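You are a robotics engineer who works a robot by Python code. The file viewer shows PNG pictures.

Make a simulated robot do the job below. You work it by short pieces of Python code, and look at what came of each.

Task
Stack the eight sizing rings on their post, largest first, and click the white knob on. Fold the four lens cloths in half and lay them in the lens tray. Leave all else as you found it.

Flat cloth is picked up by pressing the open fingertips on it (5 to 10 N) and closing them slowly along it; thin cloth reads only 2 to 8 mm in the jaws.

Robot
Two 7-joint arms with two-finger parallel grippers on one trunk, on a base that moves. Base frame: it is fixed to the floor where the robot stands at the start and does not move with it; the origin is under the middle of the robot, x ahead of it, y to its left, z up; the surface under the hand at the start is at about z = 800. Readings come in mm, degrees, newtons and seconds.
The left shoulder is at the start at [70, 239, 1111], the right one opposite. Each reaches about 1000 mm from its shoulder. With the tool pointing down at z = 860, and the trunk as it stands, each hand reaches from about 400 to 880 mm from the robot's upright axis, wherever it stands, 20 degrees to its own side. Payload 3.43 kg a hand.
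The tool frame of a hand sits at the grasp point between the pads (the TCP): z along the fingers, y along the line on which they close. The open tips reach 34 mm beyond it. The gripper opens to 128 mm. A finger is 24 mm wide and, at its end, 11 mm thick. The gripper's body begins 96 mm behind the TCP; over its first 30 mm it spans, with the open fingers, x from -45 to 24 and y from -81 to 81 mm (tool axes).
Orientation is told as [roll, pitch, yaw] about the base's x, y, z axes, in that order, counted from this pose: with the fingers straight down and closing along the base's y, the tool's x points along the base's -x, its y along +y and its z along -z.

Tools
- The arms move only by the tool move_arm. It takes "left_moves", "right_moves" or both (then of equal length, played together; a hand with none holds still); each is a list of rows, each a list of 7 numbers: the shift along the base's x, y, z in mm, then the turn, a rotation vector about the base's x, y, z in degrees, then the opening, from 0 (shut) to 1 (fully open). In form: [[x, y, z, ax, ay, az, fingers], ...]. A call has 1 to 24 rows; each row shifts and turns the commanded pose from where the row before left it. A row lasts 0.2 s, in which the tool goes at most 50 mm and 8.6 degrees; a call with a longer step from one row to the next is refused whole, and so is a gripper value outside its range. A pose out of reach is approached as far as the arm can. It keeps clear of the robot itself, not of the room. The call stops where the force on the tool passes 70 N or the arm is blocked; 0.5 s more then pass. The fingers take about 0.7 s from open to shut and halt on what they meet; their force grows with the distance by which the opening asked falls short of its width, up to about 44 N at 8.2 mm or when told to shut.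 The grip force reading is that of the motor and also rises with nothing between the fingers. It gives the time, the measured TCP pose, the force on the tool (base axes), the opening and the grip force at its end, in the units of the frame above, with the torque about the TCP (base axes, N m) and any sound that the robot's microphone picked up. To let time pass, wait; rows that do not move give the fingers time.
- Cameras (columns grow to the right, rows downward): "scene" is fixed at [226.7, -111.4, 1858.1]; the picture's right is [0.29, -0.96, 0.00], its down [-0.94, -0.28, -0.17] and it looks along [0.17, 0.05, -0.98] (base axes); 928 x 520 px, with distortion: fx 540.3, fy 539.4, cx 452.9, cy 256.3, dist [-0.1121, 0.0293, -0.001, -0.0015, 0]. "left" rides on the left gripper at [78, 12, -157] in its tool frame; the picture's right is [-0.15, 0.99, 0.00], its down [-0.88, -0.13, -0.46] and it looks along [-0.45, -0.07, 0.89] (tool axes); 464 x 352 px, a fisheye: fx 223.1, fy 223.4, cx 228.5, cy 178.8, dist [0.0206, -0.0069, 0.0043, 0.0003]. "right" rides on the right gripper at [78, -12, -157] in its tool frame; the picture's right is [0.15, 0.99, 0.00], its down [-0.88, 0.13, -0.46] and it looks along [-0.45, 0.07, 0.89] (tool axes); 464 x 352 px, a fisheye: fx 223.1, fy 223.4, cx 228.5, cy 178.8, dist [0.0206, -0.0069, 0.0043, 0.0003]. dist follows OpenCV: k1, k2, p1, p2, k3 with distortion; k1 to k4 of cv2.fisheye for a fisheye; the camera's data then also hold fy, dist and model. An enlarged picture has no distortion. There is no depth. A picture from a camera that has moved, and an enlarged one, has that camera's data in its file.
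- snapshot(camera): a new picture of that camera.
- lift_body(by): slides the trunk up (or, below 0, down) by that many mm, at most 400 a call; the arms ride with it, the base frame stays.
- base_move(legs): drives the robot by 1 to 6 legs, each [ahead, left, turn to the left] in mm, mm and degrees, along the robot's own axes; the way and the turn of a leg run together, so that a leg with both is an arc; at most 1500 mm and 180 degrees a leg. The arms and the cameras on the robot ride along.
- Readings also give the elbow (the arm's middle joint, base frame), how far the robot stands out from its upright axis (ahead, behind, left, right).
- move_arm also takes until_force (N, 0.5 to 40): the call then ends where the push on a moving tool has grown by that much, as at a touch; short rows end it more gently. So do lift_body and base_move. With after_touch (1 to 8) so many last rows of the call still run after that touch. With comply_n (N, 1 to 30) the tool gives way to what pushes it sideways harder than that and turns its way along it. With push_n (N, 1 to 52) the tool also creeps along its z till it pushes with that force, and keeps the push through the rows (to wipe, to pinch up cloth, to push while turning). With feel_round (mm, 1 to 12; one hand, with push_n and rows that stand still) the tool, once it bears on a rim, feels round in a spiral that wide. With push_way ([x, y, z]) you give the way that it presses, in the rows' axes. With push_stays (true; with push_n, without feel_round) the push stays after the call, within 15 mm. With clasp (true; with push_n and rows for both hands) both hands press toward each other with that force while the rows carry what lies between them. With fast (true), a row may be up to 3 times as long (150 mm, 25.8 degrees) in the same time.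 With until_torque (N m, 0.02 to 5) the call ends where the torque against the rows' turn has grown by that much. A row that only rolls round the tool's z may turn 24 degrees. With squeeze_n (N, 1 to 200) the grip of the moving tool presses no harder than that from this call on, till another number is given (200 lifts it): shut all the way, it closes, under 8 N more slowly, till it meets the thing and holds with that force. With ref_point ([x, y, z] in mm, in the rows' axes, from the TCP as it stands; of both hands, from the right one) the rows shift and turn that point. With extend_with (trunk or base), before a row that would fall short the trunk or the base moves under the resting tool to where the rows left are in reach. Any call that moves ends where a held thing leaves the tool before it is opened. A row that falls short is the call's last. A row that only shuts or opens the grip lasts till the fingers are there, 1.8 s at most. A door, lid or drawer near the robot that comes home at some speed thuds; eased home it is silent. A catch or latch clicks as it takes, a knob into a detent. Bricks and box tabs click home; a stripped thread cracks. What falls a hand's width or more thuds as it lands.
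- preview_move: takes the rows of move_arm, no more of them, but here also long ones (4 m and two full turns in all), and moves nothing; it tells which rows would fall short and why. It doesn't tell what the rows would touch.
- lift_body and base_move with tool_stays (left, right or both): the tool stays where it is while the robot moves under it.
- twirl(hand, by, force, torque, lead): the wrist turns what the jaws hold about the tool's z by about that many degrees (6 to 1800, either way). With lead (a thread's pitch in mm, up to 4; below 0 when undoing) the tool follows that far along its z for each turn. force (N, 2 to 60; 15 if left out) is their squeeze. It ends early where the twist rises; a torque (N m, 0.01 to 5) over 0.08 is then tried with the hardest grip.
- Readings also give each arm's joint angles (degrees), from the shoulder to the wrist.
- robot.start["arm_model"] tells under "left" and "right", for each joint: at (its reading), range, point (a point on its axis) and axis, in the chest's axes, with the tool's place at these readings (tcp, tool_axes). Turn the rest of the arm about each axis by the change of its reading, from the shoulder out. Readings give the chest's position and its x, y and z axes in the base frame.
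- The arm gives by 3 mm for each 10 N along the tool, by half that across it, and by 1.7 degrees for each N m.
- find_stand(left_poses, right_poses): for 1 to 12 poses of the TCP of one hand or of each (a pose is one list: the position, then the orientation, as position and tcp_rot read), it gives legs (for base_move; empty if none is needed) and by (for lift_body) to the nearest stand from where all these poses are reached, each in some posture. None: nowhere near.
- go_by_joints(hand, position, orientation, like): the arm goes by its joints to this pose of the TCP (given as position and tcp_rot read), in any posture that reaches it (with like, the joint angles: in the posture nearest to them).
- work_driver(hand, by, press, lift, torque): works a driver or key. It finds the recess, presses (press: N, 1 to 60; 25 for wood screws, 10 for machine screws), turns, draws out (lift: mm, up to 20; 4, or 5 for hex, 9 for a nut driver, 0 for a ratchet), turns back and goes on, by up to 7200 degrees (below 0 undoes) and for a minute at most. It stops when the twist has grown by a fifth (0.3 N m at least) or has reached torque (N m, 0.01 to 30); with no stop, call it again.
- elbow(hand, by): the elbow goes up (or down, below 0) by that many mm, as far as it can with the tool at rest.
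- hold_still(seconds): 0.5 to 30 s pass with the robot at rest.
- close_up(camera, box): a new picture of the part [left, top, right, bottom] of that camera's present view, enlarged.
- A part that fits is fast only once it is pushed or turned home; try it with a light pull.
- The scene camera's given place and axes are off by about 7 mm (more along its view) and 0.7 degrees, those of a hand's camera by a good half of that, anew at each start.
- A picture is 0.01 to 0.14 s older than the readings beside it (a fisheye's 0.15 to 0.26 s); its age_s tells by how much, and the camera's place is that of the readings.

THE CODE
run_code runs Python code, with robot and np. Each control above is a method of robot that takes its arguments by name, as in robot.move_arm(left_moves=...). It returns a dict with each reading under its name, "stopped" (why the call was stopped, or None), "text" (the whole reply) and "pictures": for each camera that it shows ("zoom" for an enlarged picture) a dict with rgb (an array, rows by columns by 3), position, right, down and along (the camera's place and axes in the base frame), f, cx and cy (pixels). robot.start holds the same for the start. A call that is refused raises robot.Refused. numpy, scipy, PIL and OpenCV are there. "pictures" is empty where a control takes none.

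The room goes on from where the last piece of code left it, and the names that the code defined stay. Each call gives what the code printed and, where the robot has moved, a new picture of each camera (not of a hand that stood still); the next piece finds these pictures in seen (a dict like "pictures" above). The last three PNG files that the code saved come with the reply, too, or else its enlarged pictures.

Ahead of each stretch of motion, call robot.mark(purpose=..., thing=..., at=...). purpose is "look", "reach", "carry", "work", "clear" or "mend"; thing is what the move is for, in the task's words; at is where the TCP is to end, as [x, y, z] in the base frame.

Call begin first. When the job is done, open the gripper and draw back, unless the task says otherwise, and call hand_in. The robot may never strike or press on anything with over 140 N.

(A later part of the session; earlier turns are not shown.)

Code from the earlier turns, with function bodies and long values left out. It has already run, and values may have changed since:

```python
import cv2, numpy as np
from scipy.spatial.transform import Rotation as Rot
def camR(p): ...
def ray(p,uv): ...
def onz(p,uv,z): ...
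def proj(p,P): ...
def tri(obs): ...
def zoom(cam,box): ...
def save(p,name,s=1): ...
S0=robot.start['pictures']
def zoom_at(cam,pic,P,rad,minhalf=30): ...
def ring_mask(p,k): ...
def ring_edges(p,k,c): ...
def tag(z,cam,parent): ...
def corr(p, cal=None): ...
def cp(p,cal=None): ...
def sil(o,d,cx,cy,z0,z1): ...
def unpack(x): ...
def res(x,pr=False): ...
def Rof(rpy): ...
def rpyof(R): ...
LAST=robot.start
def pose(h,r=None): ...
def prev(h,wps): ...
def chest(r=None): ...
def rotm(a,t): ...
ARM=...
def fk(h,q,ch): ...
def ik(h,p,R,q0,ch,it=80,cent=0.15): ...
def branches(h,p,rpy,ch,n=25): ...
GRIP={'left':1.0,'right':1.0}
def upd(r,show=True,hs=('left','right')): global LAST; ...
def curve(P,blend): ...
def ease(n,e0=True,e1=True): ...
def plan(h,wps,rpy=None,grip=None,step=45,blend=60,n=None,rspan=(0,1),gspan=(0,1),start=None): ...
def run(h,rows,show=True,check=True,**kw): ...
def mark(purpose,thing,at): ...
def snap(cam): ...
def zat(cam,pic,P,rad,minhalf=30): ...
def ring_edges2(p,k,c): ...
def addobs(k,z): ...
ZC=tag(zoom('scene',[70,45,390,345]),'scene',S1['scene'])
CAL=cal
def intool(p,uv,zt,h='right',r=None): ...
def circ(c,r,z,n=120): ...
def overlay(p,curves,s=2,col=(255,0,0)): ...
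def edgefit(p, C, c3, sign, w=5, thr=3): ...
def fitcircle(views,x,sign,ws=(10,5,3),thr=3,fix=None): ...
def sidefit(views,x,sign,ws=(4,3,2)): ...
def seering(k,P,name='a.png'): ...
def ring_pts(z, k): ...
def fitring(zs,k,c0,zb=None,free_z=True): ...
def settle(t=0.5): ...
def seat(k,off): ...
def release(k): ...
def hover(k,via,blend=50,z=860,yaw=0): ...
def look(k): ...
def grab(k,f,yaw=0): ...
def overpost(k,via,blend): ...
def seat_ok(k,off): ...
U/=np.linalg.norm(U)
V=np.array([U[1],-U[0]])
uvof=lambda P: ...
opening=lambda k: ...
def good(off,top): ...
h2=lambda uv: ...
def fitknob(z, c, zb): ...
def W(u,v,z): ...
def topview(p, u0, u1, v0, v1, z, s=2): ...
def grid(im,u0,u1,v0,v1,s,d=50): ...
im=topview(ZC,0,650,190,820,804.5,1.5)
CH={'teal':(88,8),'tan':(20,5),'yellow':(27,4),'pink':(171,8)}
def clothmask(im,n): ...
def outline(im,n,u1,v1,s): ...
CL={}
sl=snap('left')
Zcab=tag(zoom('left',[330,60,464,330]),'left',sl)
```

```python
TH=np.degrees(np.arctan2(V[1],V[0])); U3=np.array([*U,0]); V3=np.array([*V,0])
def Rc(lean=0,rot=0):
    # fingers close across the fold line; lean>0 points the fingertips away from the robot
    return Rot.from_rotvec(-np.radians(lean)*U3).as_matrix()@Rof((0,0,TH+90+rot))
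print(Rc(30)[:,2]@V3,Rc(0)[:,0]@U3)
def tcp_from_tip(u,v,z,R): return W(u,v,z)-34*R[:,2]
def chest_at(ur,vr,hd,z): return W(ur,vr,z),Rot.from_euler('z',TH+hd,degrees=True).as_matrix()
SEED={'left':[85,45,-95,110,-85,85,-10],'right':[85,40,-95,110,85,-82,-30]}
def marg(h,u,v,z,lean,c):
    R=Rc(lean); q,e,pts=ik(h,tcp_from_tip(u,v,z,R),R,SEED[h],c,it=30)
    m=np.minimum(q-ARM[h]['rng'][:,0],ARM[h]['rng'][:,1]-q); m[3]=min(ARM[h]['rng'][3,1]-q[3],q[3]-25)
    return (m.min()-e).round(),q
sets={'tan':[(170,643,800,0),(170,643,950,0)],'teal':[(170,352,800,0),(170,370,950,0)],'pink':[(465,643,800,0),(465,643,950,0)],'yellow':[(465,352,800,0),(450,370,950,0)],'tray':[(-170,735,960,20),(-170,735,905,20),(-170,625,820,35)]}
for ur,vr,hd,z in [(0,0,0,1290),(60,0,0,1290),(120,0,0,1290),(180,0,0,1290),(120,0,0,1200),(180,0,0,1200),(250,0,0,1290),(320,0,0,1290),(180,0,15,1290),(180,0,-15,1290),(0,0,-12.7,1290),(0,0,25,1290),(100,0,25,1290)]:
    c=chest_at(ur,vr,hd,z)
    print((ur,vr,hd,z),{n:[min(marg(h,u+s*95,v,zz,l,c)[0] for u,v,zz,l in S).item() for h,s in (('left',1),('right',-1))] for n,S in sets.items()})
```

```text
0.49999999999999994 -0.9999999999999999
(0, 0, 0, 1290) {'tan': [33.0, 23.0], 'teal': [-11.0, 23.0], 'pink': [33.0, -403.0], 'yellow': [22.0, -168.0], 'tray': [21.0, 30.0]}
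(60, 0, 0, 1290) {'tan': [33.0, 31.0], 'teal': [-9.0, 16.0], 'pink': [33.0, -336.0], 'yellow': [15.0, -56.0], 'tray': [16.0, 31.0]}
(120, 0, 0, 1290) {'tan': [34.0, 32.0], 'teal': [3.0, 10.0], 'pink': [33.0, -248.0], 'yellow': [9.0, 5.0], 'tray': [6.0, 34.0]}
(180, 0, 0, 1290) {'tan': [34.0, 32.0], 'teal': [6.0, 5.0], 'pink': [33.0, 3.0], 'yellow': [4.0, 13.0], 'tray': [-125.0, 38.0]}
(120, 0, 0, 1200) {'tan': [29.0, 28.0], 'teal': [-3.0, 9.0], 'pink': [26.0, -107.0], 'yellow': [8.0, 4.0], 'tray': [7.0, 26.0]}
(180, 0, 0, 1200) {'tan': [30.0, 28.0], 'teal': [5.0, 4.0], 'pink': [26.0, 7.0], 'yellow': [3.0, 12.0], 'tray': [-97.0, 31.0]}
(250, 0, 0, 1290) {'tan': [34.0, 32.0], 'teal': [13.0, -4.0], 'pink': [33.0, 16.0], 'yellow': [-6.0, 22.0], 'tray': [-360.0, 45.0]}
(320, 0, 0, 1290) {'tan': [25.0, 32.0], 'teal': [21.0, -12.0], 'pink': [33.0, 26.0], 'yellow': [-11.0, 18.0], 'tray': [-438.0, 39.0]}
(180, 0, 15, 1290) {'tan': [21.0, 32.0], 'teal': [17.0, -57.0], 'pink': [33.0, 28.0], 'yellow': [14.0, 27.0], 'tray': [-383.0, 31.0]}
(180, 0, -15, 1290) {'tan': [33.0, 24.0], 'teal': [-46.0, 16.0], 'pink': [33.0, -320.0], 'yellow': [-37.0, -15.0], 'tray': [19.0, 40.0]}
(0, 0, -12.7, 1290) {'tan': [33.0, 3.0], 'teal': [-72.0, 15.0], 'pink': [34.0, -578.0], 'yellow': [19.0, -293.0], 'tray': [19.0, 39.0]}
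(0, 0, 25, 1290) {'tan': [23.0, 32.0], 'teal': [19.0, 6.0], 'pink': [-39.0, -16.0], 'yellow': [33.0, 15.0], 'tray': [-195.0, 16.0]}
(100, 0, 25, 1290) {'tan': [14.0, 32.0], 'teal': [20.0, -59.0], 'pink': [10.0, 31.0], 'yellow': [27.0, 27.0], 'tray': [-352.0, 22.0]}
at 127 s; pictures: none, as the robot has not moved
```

```python
import itertools,time
crit=[('right',465-95,643,800,0),('right',465-95,352,800,0),('left',465+95,352,800,0),('left',450+95,370,950,0),('left',170+95,352,800,0),('left',170+95,370,950,0),('right',170-95,370,950,0),('left',-170+95,735,905,25),('left',-170+95,735,960,25),('left',-170+95,625,820,35)]
out=[]; t0=time.time()
for ur,vr,hd,z in itertools.product((100,140,180,220),(-50,-20,10),(-8,0,8),(1150,1230,1310)):
    c=chest_at(ur,vr,hd,z); m=[marg(*p,c)[0].item() for p in crit]; out.append((min(m),(ur,vr,hd,z),m))
out.sort(reverse=True)
for o in out[:12]: print(o)
print(time.time()-t0)
```

```text
(-6.0, (100, 10, 8, 1150), [8.0, 9.0, 13.0, 14.0, 3.0, 6.0, 5.0, -4.0, -6.0, 6.0])
(-13.0, (100, 10, 8, 1230), [5.0, 9.0, 17.0, 12.0, 8.0, 5.0, 3.0, -13.0, -5.0, 6.0])
(-15.0, (140, 10, 0, 1150), [0.0, 6.0, 5.0, 6.0, -15.0, 2.0, 6.0, 7.0, 7.0, 9.0])
(-37.0, (180, 10, 0, 1150), [9.0, 11.0, -3.0, 3.0, 3.0, 5.0, 3.0, -34.0, -37.0, 4.0])
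(-38.0, (220, -20, -8, 1150), [-38.0, 10.0, -21.0, -7.0, 5.0, 7.0, 12.0, -13.0, -21.0, 8.0])
(-38.0, (140, 10, 0, 1230), [-38.0, 7.0, 9.0, 4.0, 5.0, -7.0, 5.0, 6.0, 7.0, 9.0])
(-45.0, (180, 10, 0, 1230), [8.0, 12.0, 6.0, -2.0, 8.0, 4.0, 2.0, -45.0, -35.0, 3.0])
(-51.0, (220, 10, -8, 1230), [-3.0, 10.0, -15.0, -51.0, 6.0, -2.0, 5.0, 4.0, 5.0, 7.0])
(-57.0, (220, 10, -8, 1150), [4.0, 9.0, -57.0, -37.0, -8.0, 3.0, 7.0, 5.0, 5.0, 7.0])
(-57.0, (100, -20, 8, 1150), [3.0, 10.0, 17.0, 18.0, 8.0, 11.0, 9.0, -54.0, -57.0, 6.0])
(-66.0, (220, 10, -8, 1310), [-66.0, 11.0, 8.0, -39.0, 13.0, 4.0, 7.0, -7.0, 3.0, 5.0])
(-69.0, (100, 10, 8, 1310), [-69.0, 10.0, 24.0, 14.0, 16.0, 7.0, 5.0, -39.0, -19.0, 5.0])
8.33981442451477
at 127 s; pictures: none, as the robot has not moved
```

```python
def pp(u,v,z,l,s):
    R=Rc(l); return [float(x) for x in (*tcp_from_tip(u+s*95,v,z,R),*rpyof(R))]
for names in (['tan','tray'],['tan','teal','tray'],['tan','teal','yellow','tray'],list(sets),['pink','yellow']):
    S=[p for n in names for p in sets[n]]
    r=robot.find_stand(left_poses=[pp(*p,1) for p in S],right_poses=[pp(*p,-1) for p in S]); print(names,r['text'].replace('\n',' '))
print(LAST['robot x, y, heading'],uvof(np.array([*LAST['robot x, y, heading'][:2],0])))
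```

```text
['tan', 'tray'] legs: [[75.0, 75.0, 0.0]] by: -100.0
['tan', 'teal', 'tray'] legs: [[150.0, -75.0, 0.0], [0.0, 0.0, 30.0]] by: 100.0
['tan', 'teal', 'yellow', 'tray'] legs: [[0.0, 0.0, 30.0]] by: -100.0
['tan', 'teal', 'pink', 'yellow', 'tray'] legs: None by: None
['pink', 'yellow'] legs: [[75.0, 150.0, 0.0], [0.0, 0.0, 30.0]] by: -100.0
[-3.2, 1.1, 0.1] [[ 1.78 -2.88]]
at 127 s; pictures: scene
```

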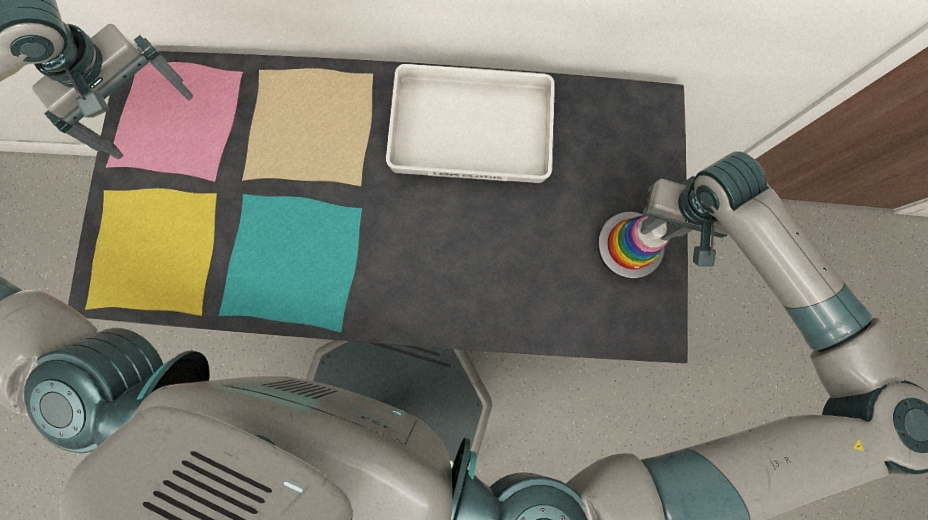

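```python
out=[]
for ur,vr,hd,z in itertools.product((0,30,60,90),(0,20,40),(8,13,18,23),(1150,1200,1250)):
    c=chest_at(ur,vr,hd,z); m=[marg(*p,c)[0].item() for p in crit]; out.append((min(m),min(m[1:]),(ur,vr,hd,z),m))
out.sort(reverse=True)
for o in out[:8]: print(o)
print(); out.sort(key=lambda o:-o[1])
for o in out[:8]: print(o)
```

```text
(5.0, 5.0, (0, 40, 18, 1200), [5.0, 5.0, 28.0, 24.0, 7.0, 5.0, 5.0, 5.0, 5.0, 9.0])
(4.0, 4.0, (0, 40, 18, 1150), [7.0, 5.0, 26.0, 19.0, 4.0, 6.0, 6.0, 5.0, 5.0, 9.0])
(3.0, 4.0, (0, 20, 18, 1150), [3.0, 6.0, 29.0, 20.0, 7.0, 10.0, 8.0, 4.0, 4.0, 9.0])
(3.0, 3.0, (90, 20, 8, 1250), [3.0, 8.0, 18.0, 12.0, 8.0, 3.0, 3.0, 3.0, 4.0, 7.0])
(3.0, 3.0, (90, 20, 8, 1200), [5.0, 7.0, 15.0, 12.0, 4.0, 3.0, 3.0, 4.0, 4.0, 7.0])
(2.0, 2.0, (90, 0, 8, 1200), [2.0, 8.0, 17.0, 15.0, 7.0, 6.0, 6.0, 2.0, 2.0, 7.0])
(2.0, 2.0, (90, 0, 8, 1150), [4.0, 8.0, 15.0, 16.0, 5.0, 7.0, 7.0, 2.0, 2.0, 7.0])
(-1.0, -1.0, (30, 40, 13, 1200), [3.0, 4.0, 21.0, 18.0, 3.0, -1.0, 5.0, 7.0, 8.0, 10.0])

(5.0, 5.0, (0, 40, 18, 1200), [5.0, 5.0, 28.0, 24.0, 7.0, 5.0, 5.0, 5.0, 5.0, 9.0])
(-14.0, 5.0, (0, 40, 18, 1250), [-14.0, 6.0, 31.0, 25.0, 10.0, 6.0, 5.0, 5.0, 5.0, 9.0])
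(-42.0, 5.0, (30, 20, 13, 1200), [-42.0, 5.0, 24.0, 21.0, 6.0, 5.0, 7.0, 6.0, 6.0, 10.0])
(-96.0, 5.0, (60, 0, 8, 1200), [-96.0, 5.0, 21.0, 18.0, 6.0, 5.0, 9.0, 7.0, 7.0, 11.0])
(-98.0, 5.0, (30, 20, 13, 1250), [-98.0, 5.0, 27.0, 21.0, 10.0, 5.0, 7.0, 5.0, 6.0, 10.0])
(-218.0, 5.0, (60, 0, 8, 1250), [-218.0, 5.0, 24.0, 18.0, 10.0, 5.0, 9.0, 6.0, 7.0, 11.0])
(4.0, 4.0, (0, 40, 18, 1150), [7.0, 5.0, 26.0, 19.0, 4.0, 6.0, 6.0, 5.0, 5.0, 9.0])
(3.0, 4.0, (0, 20, 18, 1150), [3.0, 6.0, 29.0, 20.0, 7.0, 10.0, 8.0, 4.0, 4.0, 9.0])
at 127 s; pictures: none, as the robot has not moved
```

```python
def plan2(L,R_,step=45,**kw):
    # L, R_: (waypoints, orientation, opening)
    n=max(len(plan('left',L[0],L[1],L[2],step=step,**kw)),len(plan('right',R_[0],R_[1],R_[2],step=step,**kw)))
    return plan('left',L[0],L[1],L[2],step=step,n=n,**kw),plan('right',R_[0],R_[1],R_[2],step=step,n=n,**kw)
def run2(l,r,show=True,check=True,**kw):
    if check:
        t=robot.preview_move(left_moves=l,right_moves=r)['text']
        if 'short' in t: raise RuntimeError(t)
    x=robot.move_arm(left_moves=l,right_moves=r,**kw); GRIP['left']=l[-1][6]; GRIP['right']=r[-1][6]; return upd(x,show)
OPEN=56/128
mark('clear','white knob',[528,-397,1030])
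run('right',[[0,0,-2,0,0,0,OPEN]])
Rz=Rot.from_euler('z',-30.5,degrees=True).as_matrix()
pl=Rz@W(275,590,1090); pr=Rz@W(65,590,1090); Rpre=Rz@Rc(0); print(pl,pr,rpyof(Rpre))
p=pose('right')[0]
l=plan('left',[pl],Rpre,OPEN,n=12); r_=plan('right',[(p[0],p[1],1060),pr],Rpre,OPEN,blend=45,n=12,rspan=(0.12,1))
print(np.abs(np.array(r_)).max(0),np.abs(np.array(l)).max(0))
mark('reach','tan lens cloth',pr)
run2(l,r_)
```

```text
t 127.7 stopped: None
  right [528.4, -396.3, 972.6] [0.1, -0.1, 0.5] F [0.4, -0.3, -0.4] T [0.03, 0.03, 0.01] w 56.2 gf 0.1 q [ 80  66 -91 112  83 -83  46]
   right joints allow a turn about the tool's z of : [120.0, -210.0]
[ 645.84   81.35 1090.  ] [ 581.6  -118.58 1090.  ] [ 0.    0.   72.19]
[ 6.21 32.42 33.17  0.02  0.    7.58  0.44] [21.08 32.55  3.96  0.02  0.01  1.14  0.97]
t 131.5 stopped: None
  left [645.9, 81.8, 1089.4] [0.1, -0.1, 72.3] F [0.4, 0.2, 0.1] T [-0.04, 0.07, 0.0] w 55.9 gf 0.1 q [100  23 -99  90 -81  85 -42]
  right [581.7, -118.9, 1089.8] [0.1, 0.1, 71.7] F [0.2, -0.9, -0.2] T [0.18, 0.03, -0.03] w 56.2 gf 0.1 q [ 92  31 -87 105  92 -94   2]
   left joints allow a turn about the tool's z of : [130.0, -230.0]
   right joints allow a turn about the tool's z of : [170.0, -170.0]
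at 131 s; pictures: scene, right, left
```

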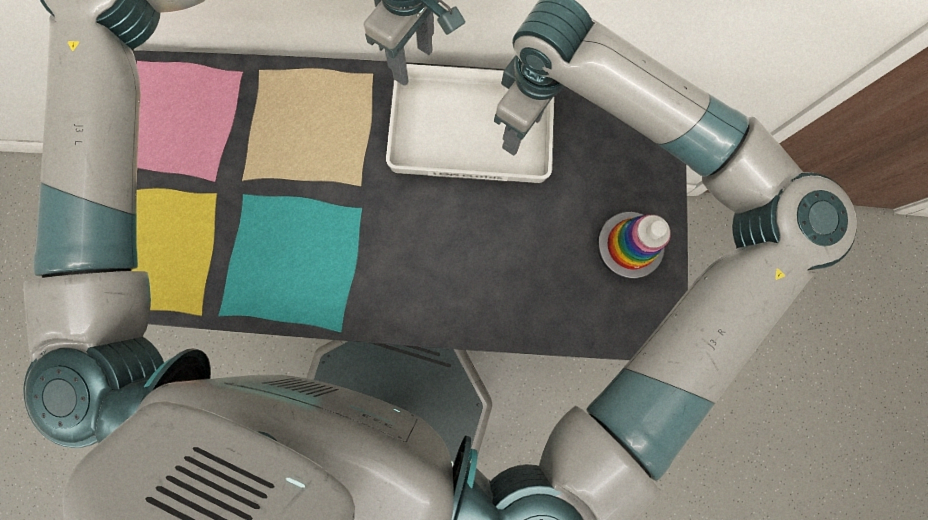

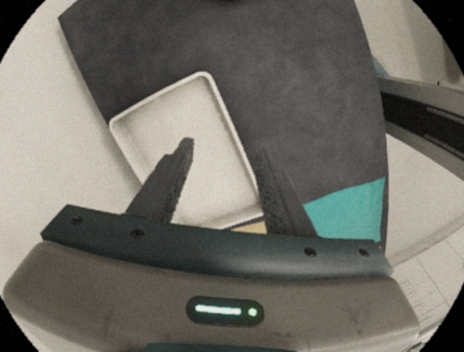

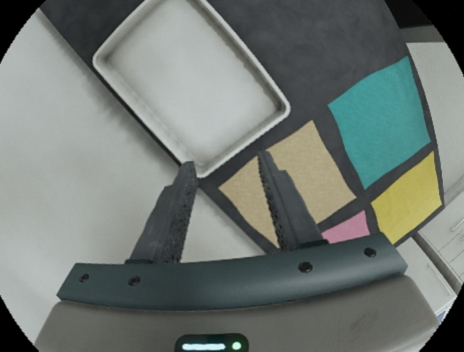

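```python
settle()
ss=snap('scene'); save(zat('scene',ss,(531,-399,890),85),'a.png')
E=np.array([4.3,-2.1,3.4])
CALV={k:v.copy() for k,v in CAL.items()}
CAL={k:np.r_[v[:3],v[3:]-camR(S0[k])@E] for k,v in CALV.items()}
sl=snap('left'); sr=snap('right')
a=topview(tag(zoom('left',[200,40,440,280]),'left',sl),0,650,190,820,801,1.5); b=topview(ZC,0,650,190,820,801,1.5)
for n in ('teal','tan'):
    try: print(n,outline(b,n,650,820,1.5)[1].round().tolist())
    except Exception as ex: print(ex)
save(grid(cv2.addWeighted(a,.5,b,.5,0),0,650,190,820,1.5),'b.png')
for n in CH: CL[n]=outline(b,n,650,820,1.5)[:2]
mark('reach','tan lens cloth',W(65,610,1090))
upd(robot.base_move(legs=[[21,10,30.5]])); print(LAST['robot x, y, heading'])
mark('reach','tan lens cloth',W(65,610,980))
upd(robot.lift_body(by=-110)); print(LAST['chest position'],uvof(np.array([pose('left')[0],pose('right')[0],chest()[0]])))
```

```text
teal [[292.0, 478.0], [43.0, 466.0], [59.0, 214.0], [306.0, 227.0]]
tan [[299.0, 760.0], [50.0, 763.0], [51.0, 512.0], [298.0, 509.0]]
t 134.3 stopped: None
  left [533.0, 413.0, 1089.2] [0.1, -0.1, 102.7] F [0.3, -0.5, -0.2] T [0.09, 0.06, 0.0] w 55.9 gf 0.2 q [100  23 -99  90 -81  85 -42]
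  right [579.5, 207.2, 1089.7] [0.1, 0.1, 102.1] F [0.0, 0.4, 0.0] T [-0.07, -0.02, -0.01] w 56.2 gf 0.1 q [ 92  31 -87 105  92 -94   2]
[18.9, 15.1, 30.5]
t 136.3 stopped: None
  left [533.0, 412.0, 979.7] [0.1, -0.1, 102.6] F [0.0, 0.5, 0.3] T [-0.09, 0.0, 0.01] w 55.9 gf 0.0 q [100  23 -99  90 -81  85 -42]
  right [579.2, 206.7, 979.9] [0.1, 0.1, 102.1] F [0.2, 0.0, 0.2] T [-0.02, 0.01, 0.03] w 56.2 gf 0.1 q [ 92  31 -86 105  92 -94   2]
[22.1, 17.5, 1180.8] [[284.86 610.48]
 [ 74.43 610.46]
 [ 12.22  25.4 ]]
at 136 s; pictures: scene, right, left, a.png, b.png
```

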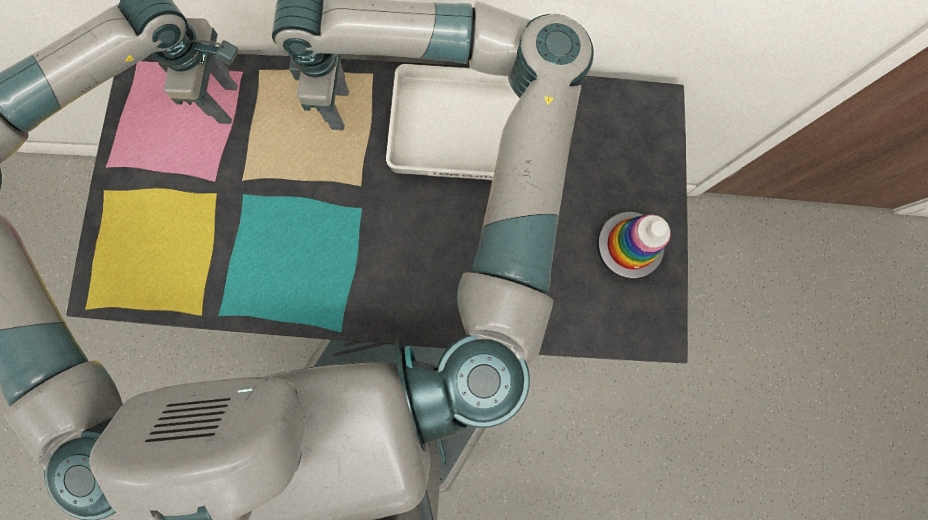

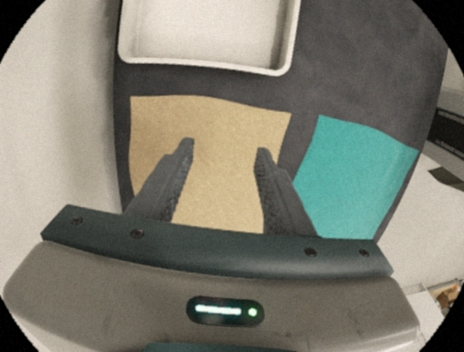

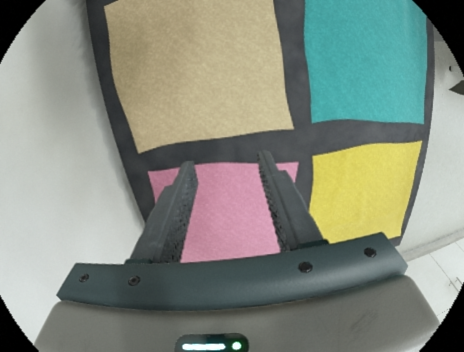

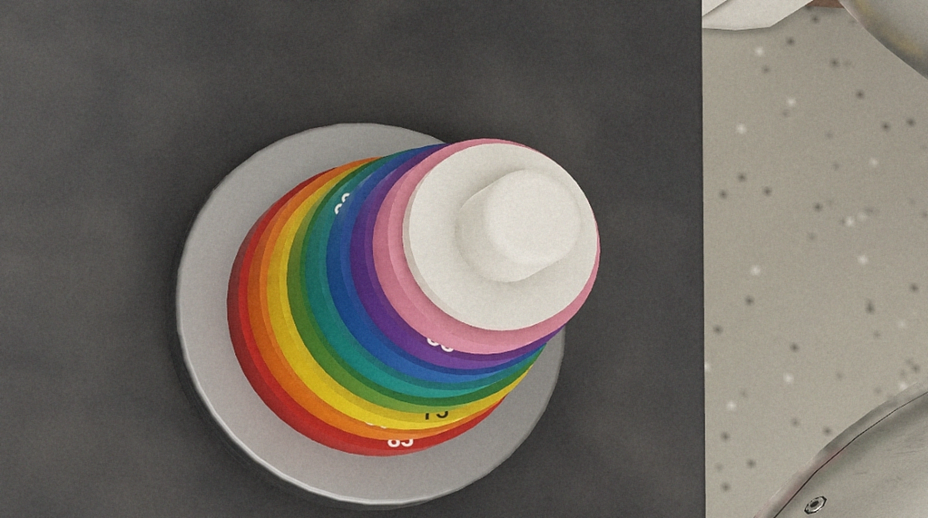

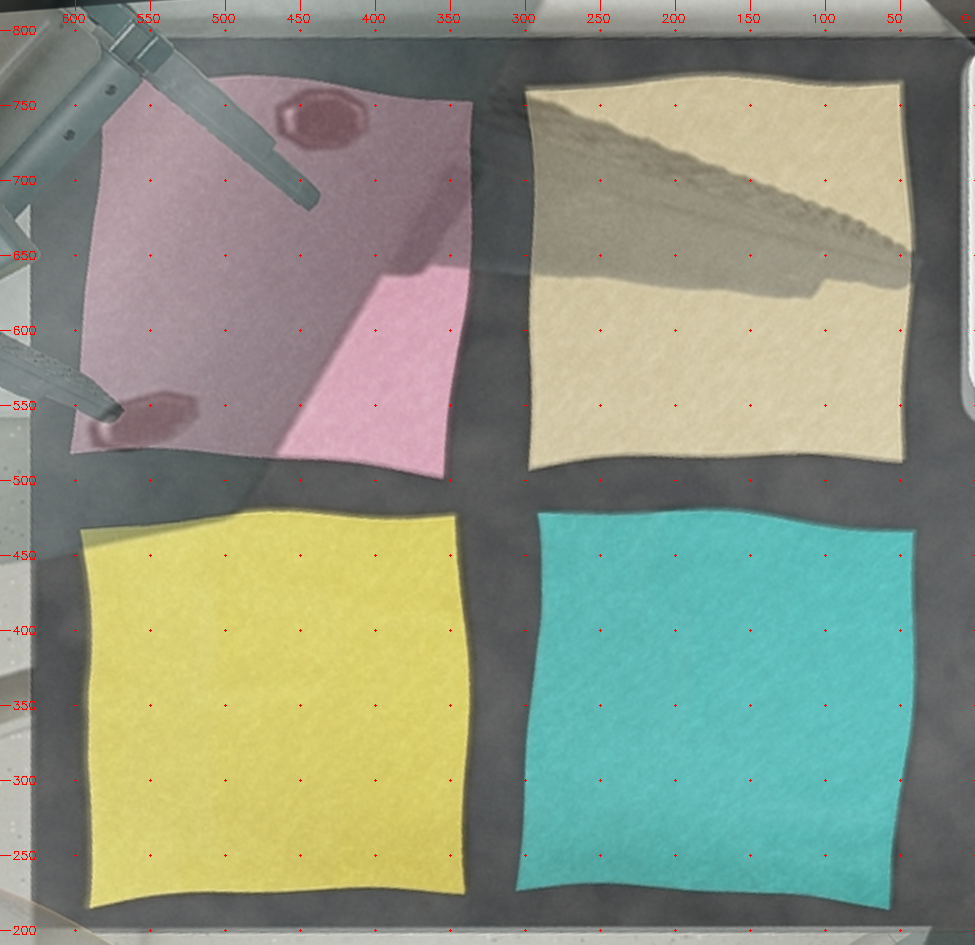

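```python
def pinchpts(P,cor,half=95):
    c=cor.mean(0); d=(cor[0]+cor[3]-cor[1]-cor[2]); d/=np.linalg.norm(d); n=np.array([-d[1],d[0]])
    a=(P-c)@d; b=(P-c)@n
    am=(a[(np.abs(b)<15)&(a>0)].mean()+a[(np.abs(b)<15)&(a<0)].mean())/2
    out=[]
    for s in (1,-1):
        k=np.abs(a-am-s*half)<12; bm=(b[k&(b>0)].mean()+b[k&(b<0)].mean())/2
        out.append(c+d*(am+s*half)+n*bm)
    e=out[0]-out[1]
    return np.array(out),-np.degrees(np.arctan2(e[1],e[0]))
settle(); sl=snap('left'); sr=snap('right'); ss=snap('scene')
ZC2=tag(zoom('scene',[70,45,390,345]),'scene',ss); b2=topview(ZC2,0,650,190,820,801,1.5)
CL['pink']=(CL['pink'][0],np.array([[584,768],[335,752],[354,501],[602,519]],float))
PP={n:pinchpts(*CL[n]) for n in CH}
for n in PP: print(n,PP[n][0].ravel(),PP[n][1].round(1))
def prev2(seq):
    rows={}
    for h,i in (('left',0),('right',1)):
        p,R=pose(h); rows[h]=[]
        for st in seq:
            q,R2=st[i],st[2]; rows[h].append([float(x) for x in (*(q-p),*np.degrees(Rot.from_matrix(R2@R.T).as_rotvec()),0.1)]); p,R=q,R2
    return robot.preview_move(left_moves=rows['left'],right_moves=rows['right'])['text']
def st(u,v,z,lean,half=95):
    R=Rc(lean); return (tcp_from_tip(u+half,v,z,R),tcp_from_tip(u-half,v,z,R),R)
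def stp(n,z):
    (a,b),rot=PP[n]; R=Rc(0,rot); return (tcp_from_tip(*a,z,R),tcp_from_tip(*b,z,R),R)
TU=-167
for n in CH:
    print(n,prev2([stp(n,870),stp(n,800),stp(n,955),st(TU,730,965,22),st(TU,730,905,25),st(TU,625,820,35),st(TU,600,900,25)]))
a=topview(sl,0,650,190,820,801,1.5); c=topview(sr,0,650,190,820,801,1.5)
save(grid(cv2.addWeighted(a,.5,c,.5,0),0,650,190,820,1.5),'b.png')
```

```text
teal [264.64 353.94  74.99 342.14] -3.6
tan [264.96 636.75  74.97 638.44] 0.5
yellow [559.63 345.57 369.66 349.66] 1.2
pink [559.15 647.88 369.95 629.63] -5.5
teal every row is in reach
tan every row is in reach
yellow every row is in reach
pink every row is in reach
at 137 s; pictures: scene, b.png
```

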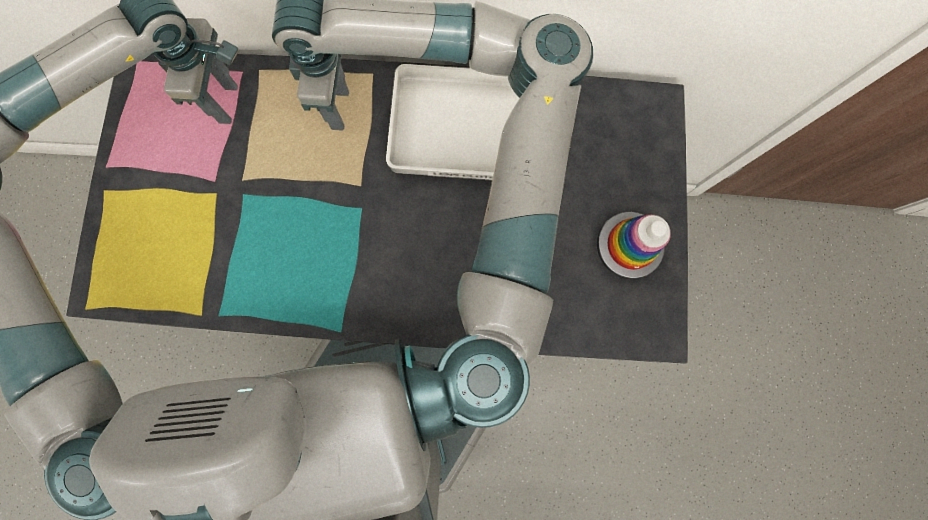

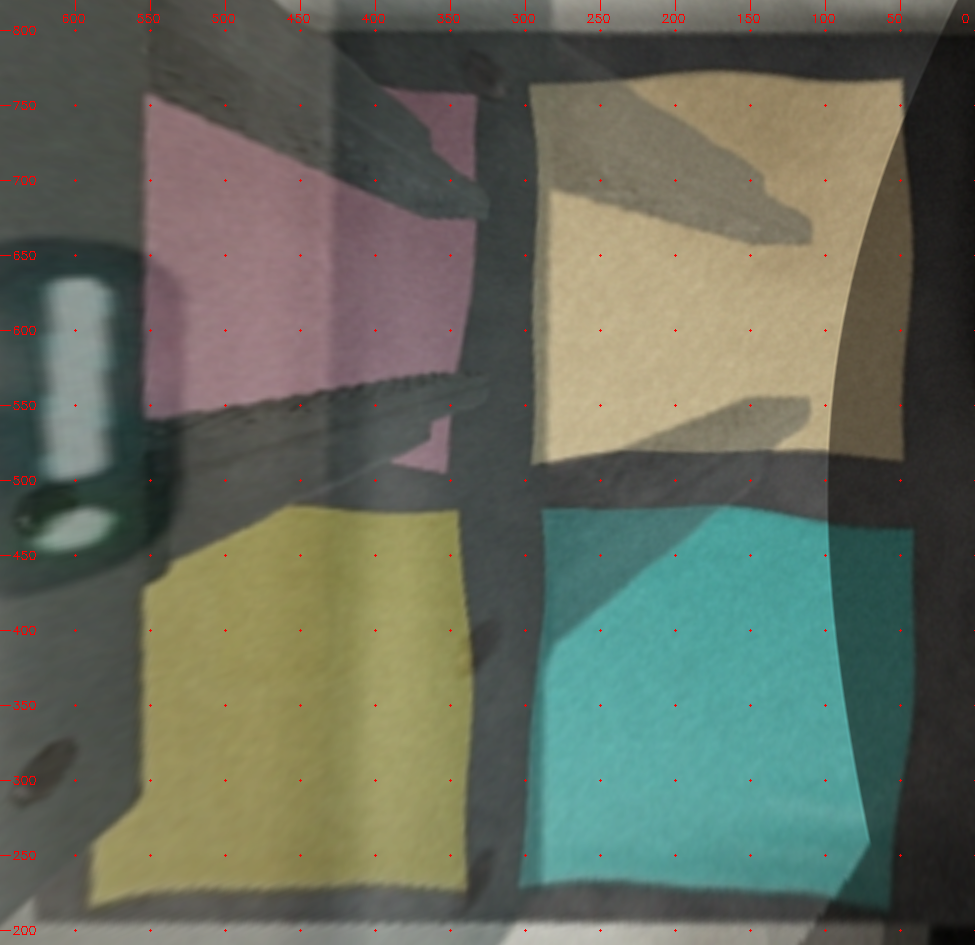

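```python
for n in PP: PP[n]=(PP[n][0]+[-2,2.5],PP[n][1])
def down_to(n,via=(),blend=40,z=807):
    a=stp(n,z+45); b=stp(n,z); mark('reach',n+' lens cloth',b[1])
    l,r=plan2(([v[0] for v in via]+[a[0],b[0]],b[2],OPEN),([v[1] for v in via]+[a[1],b[1]],b[2],OPEN),blend=blend,rspan=(0,0.85),gspan=(0.2,0.7),step=40)
    return run2(l,r)
down_to('tan'); settle()
sl=snap('left'); sr=snap('right')
def showcloth(n,name='a.png'):
    sl=snap('left'); sr=snap('right'); c=PP[n][0].mean(0); box=(c[0]-160,c[0]+160,c[1]-160,c[1]+160); ims=[]
    for p in (sl,sr):
        im=topview(p,*box,801,2)
        for q in list(PP[n][0]): cv2.drawMarker(im,(int((box[1]-q[0])*2),int((box[3]-q[1])*2)),(0,0,255),0,14)
        for q in CL[n][0][::12]+[-2,2.5]: cv2.circle(im,(int((box[1]-q[0])*2),int((box[3]-q[1])*2)),1,(0,0,255),-1)
        ims.append(im)
    save(np.hstack(ims),name)
showcloth('tan')
```

```text
t 138.4 stopped: None
  left [565.2, 396.8, 841.1] [0.0, -0.1, 103.2] F [0.0, -0.1, 0.8] T [0.03, 0.0, 0.01] w 55.9 gf 0.2 q [  88   17 -103   81  -90   76  -43]
  right [609.1, 211.3, 841.0] [-0.1, 0.2, 103.1] F [0.6, 0.0, -0.1] T [0.01, 0.06, 0.04] w 56.2 gf 0.1 q [ 81  30 -92  98  81 -84  -4]
   left joints allow a turn about the tool's z of : [120.0, -210.0]
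   right joints allow a turn about the tool's z of : [180.0, -160.0]
at 139 s; pictures: scene, right, left, a.png
```

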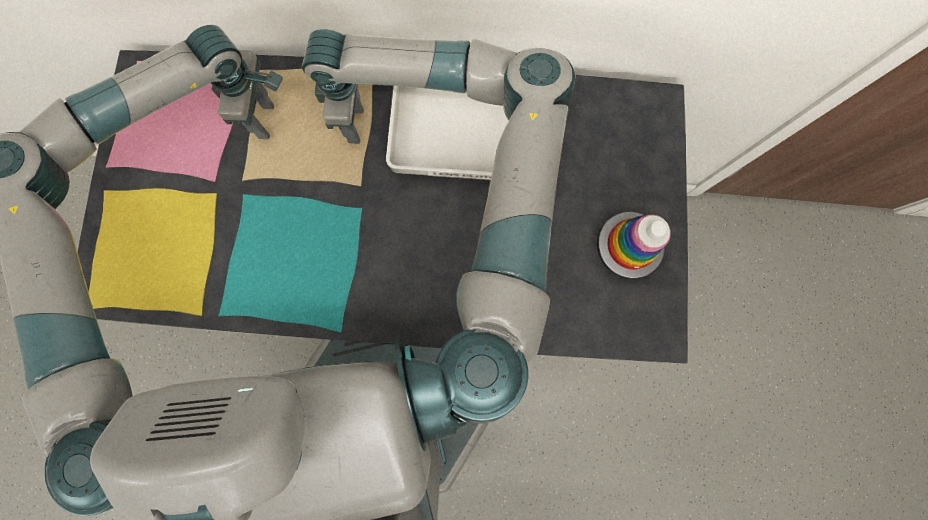

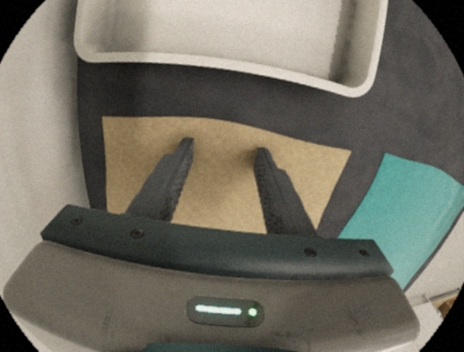

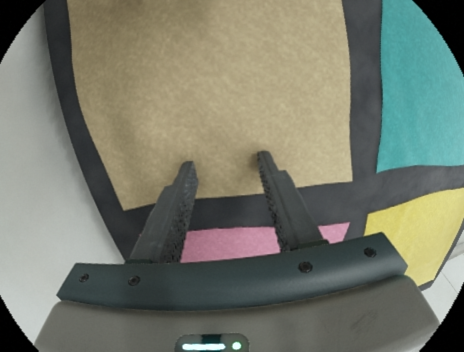

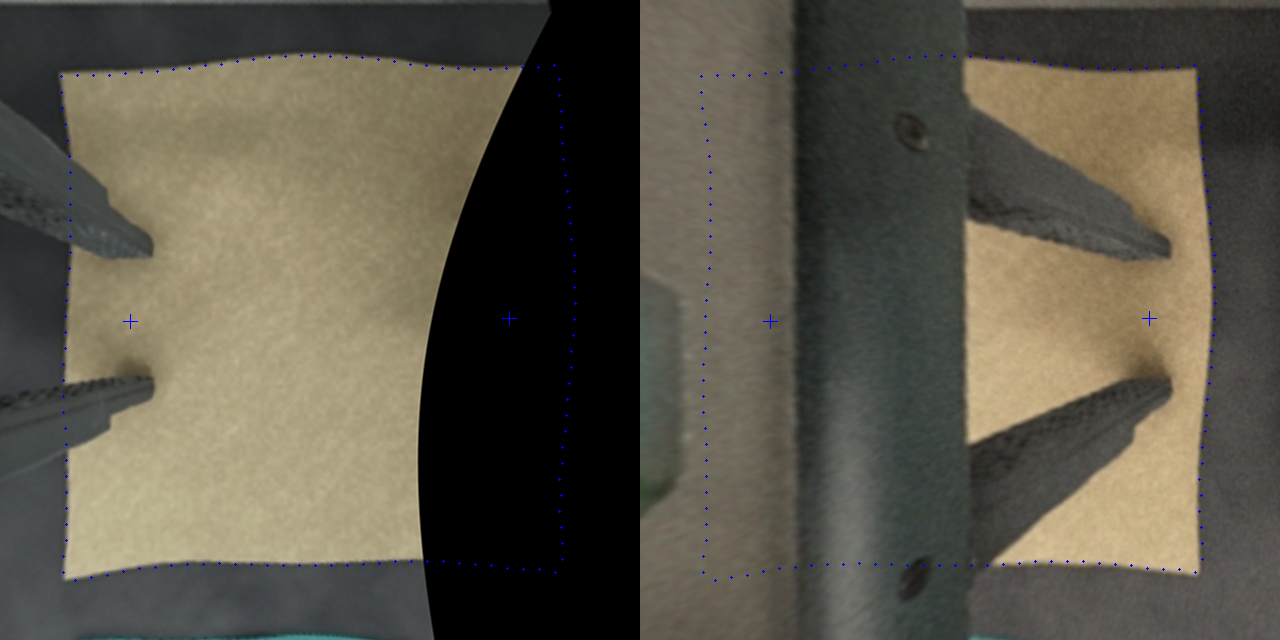

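```python
mark('work','tan lens cloth, pinch up its middle line',pose('right')[0]-[0,0,7])
rows=[[0,0,-5,0,0,0,OPEN]]+[[0,0,0,0,0,0,OPEN]]*4
r=run2(rows,rows,push_n=7)
```

```text
t 140.0 stopped: None
  left [565.3, 396.7, 835.3] [0.0, -0.1, 103.2] F [-1.4, -0.1, 9.0] T [0.08, 0.1, 0.01] w 55.9 gf 0.0 q [  88   17 -103   80  -90   76  -43]
  right [609.0, 211.0, 835.1] [0.0, 0.2, 103.1] F [0.8, -1.0, 7.5] T [-0.03, 0.02, 0.03] w 56.2 gf 0.0 q [ 80  30 -92  98  80 -84  -5]
   left_mean force : [-0.36, 0.16, 5.85]
   right_mean force : [0.62, -1.17, 7.89]
   left joints allow a turn about the tool's z of : [120.0, -210.0]
   right joints allow a turn about the tool's z of : [180.0, -160.0]
at 140 s; pictures: scene, right, left
```

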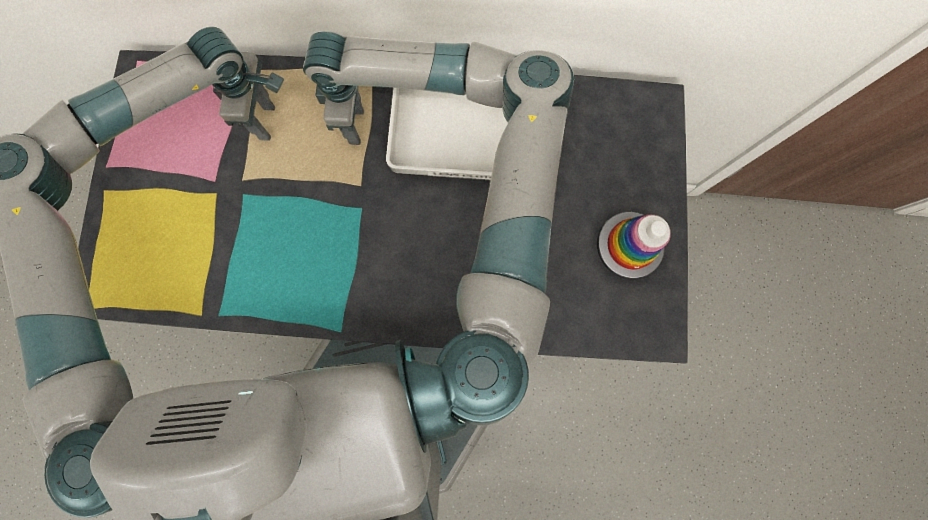

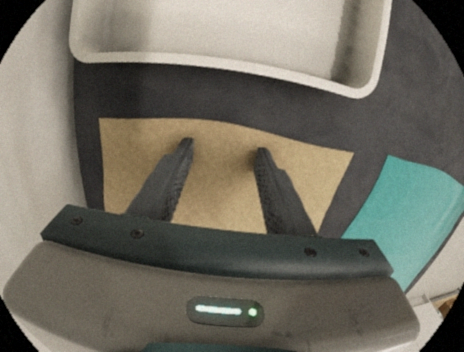

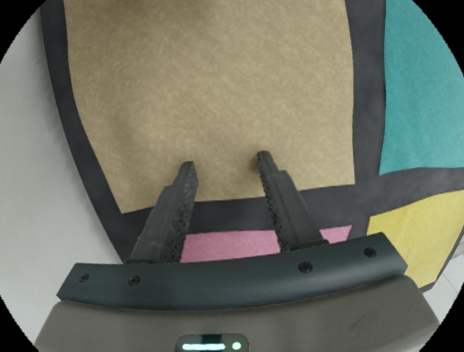

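```python
def closerows(): return [[0,0,0,0,0,0,float(w/128)] for w in (49,42,35,28,21,14,7,0,0)]
r=run2(closerows(),closerows(),push_n=7)
settle(); showcloth('tan')
```

```text
t 143.7 stopped: None
  left [565.7, 396.6, 835.4] [-0.1, -0.1, 103.1] F [-1.4, -1.0, 8.0] T [0.22, 0.0, 0.01] w 2.4 gf 41.0 q [  88   17 -103   80  -90   76  -43]
  right [609.0, 211.8, 835.1] [0.0, -0.1, 103.1] F [-0.1, -0.2, 7.0] T [-0.04, -0.04, -0.01] w 2.6 gf 36.6 q [ 80  30 -92  98  80 -84  -5]
   left_mean force : [-0.75, -0.6, 6.94]
   right_mean force : [-0.21, -0.68, 6.91]
   left joints allow a turn about the tool's z of : [120.0, -210.0]
   right joints allow a turn about the tool's z of : [180.0, -160.0]
at 144 s; pictures: scene, right, left, a.png
```

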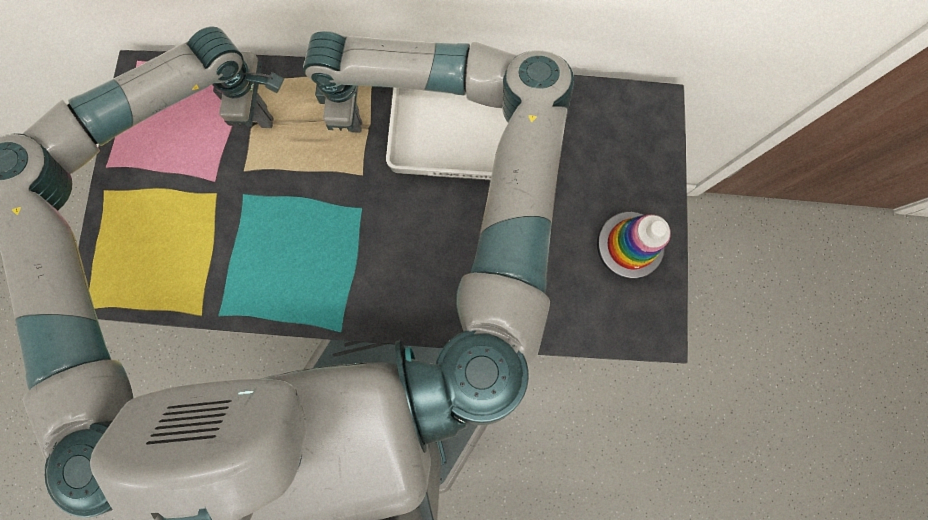

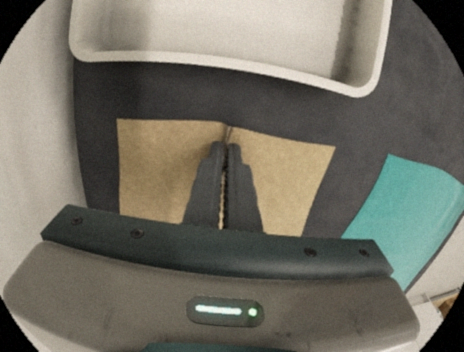

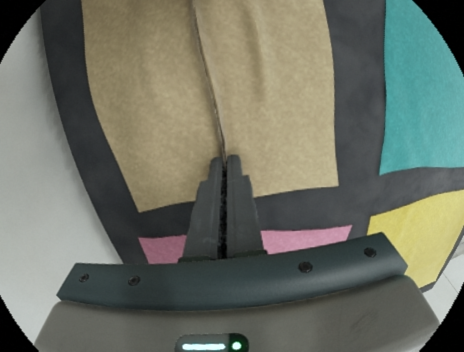

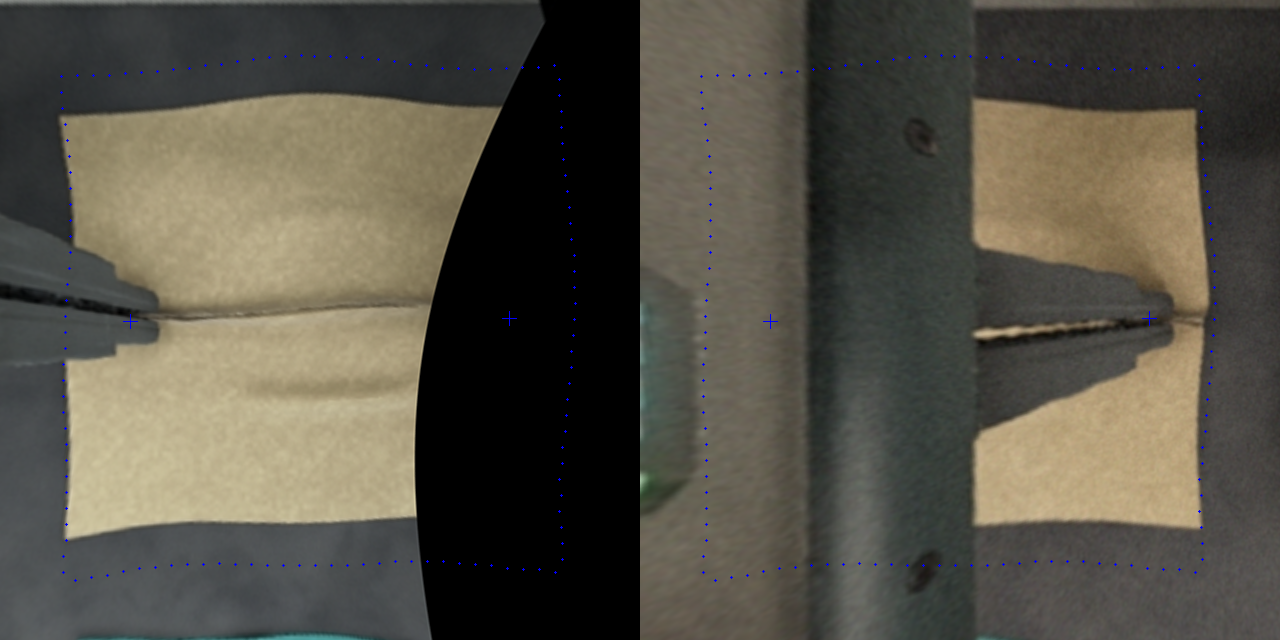

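```python
def to_tray(n,via=None,v=728,z=966,lean=22):
    a=stp(n,z) if via is None else via; b=st(TU,v,z,lean); mark('carry',n+' lens cloth, folded, to the lens tray',b[1])
    l,r=plan2(([a[0],b[0]],b[2],0.),([a[1],b[1]],b[2],0.),blend=45,rspan=(0.3,1),step=34)
    print(len(l)); return run2(l,r)
to_tray('tan'); settle(0.8)
sl=snap('left'); sr=snap('right'); ss=snap('scene')
save(zoom('scene',[360,30,600,200]),'a.png'); save(sl,'b.png',2); save(sr,'c.png',2)
```

```text
16
t 148.8 stopped: None
  left [713.9, 86.9, 993.4] [-21.6, 0.0, 102.7] F [-0.7, -1.1, 0.1] T [0.14, -0.06, 0.04] w 2.4 gf 41.1 q [ 99 -20 -98  61 -97  75 -24]
  right [755.2, -98.5, 994.5] [-22.1, 0.3, 102.7] F [-0.5, 0.0, -0.4] T [0.05, -0.07, 0.07] w 2.6 gf 36.7 q [ 91  74 -85 116  73 -84 -30]
   left joints allow a turn about the tool's z of : [140.0, -200.0]
   right joints allow a turn about the tool's z of : [200.0, -140.0]
at 150 s; pictures: scene, right, left, a.png, b.png, c.png
```

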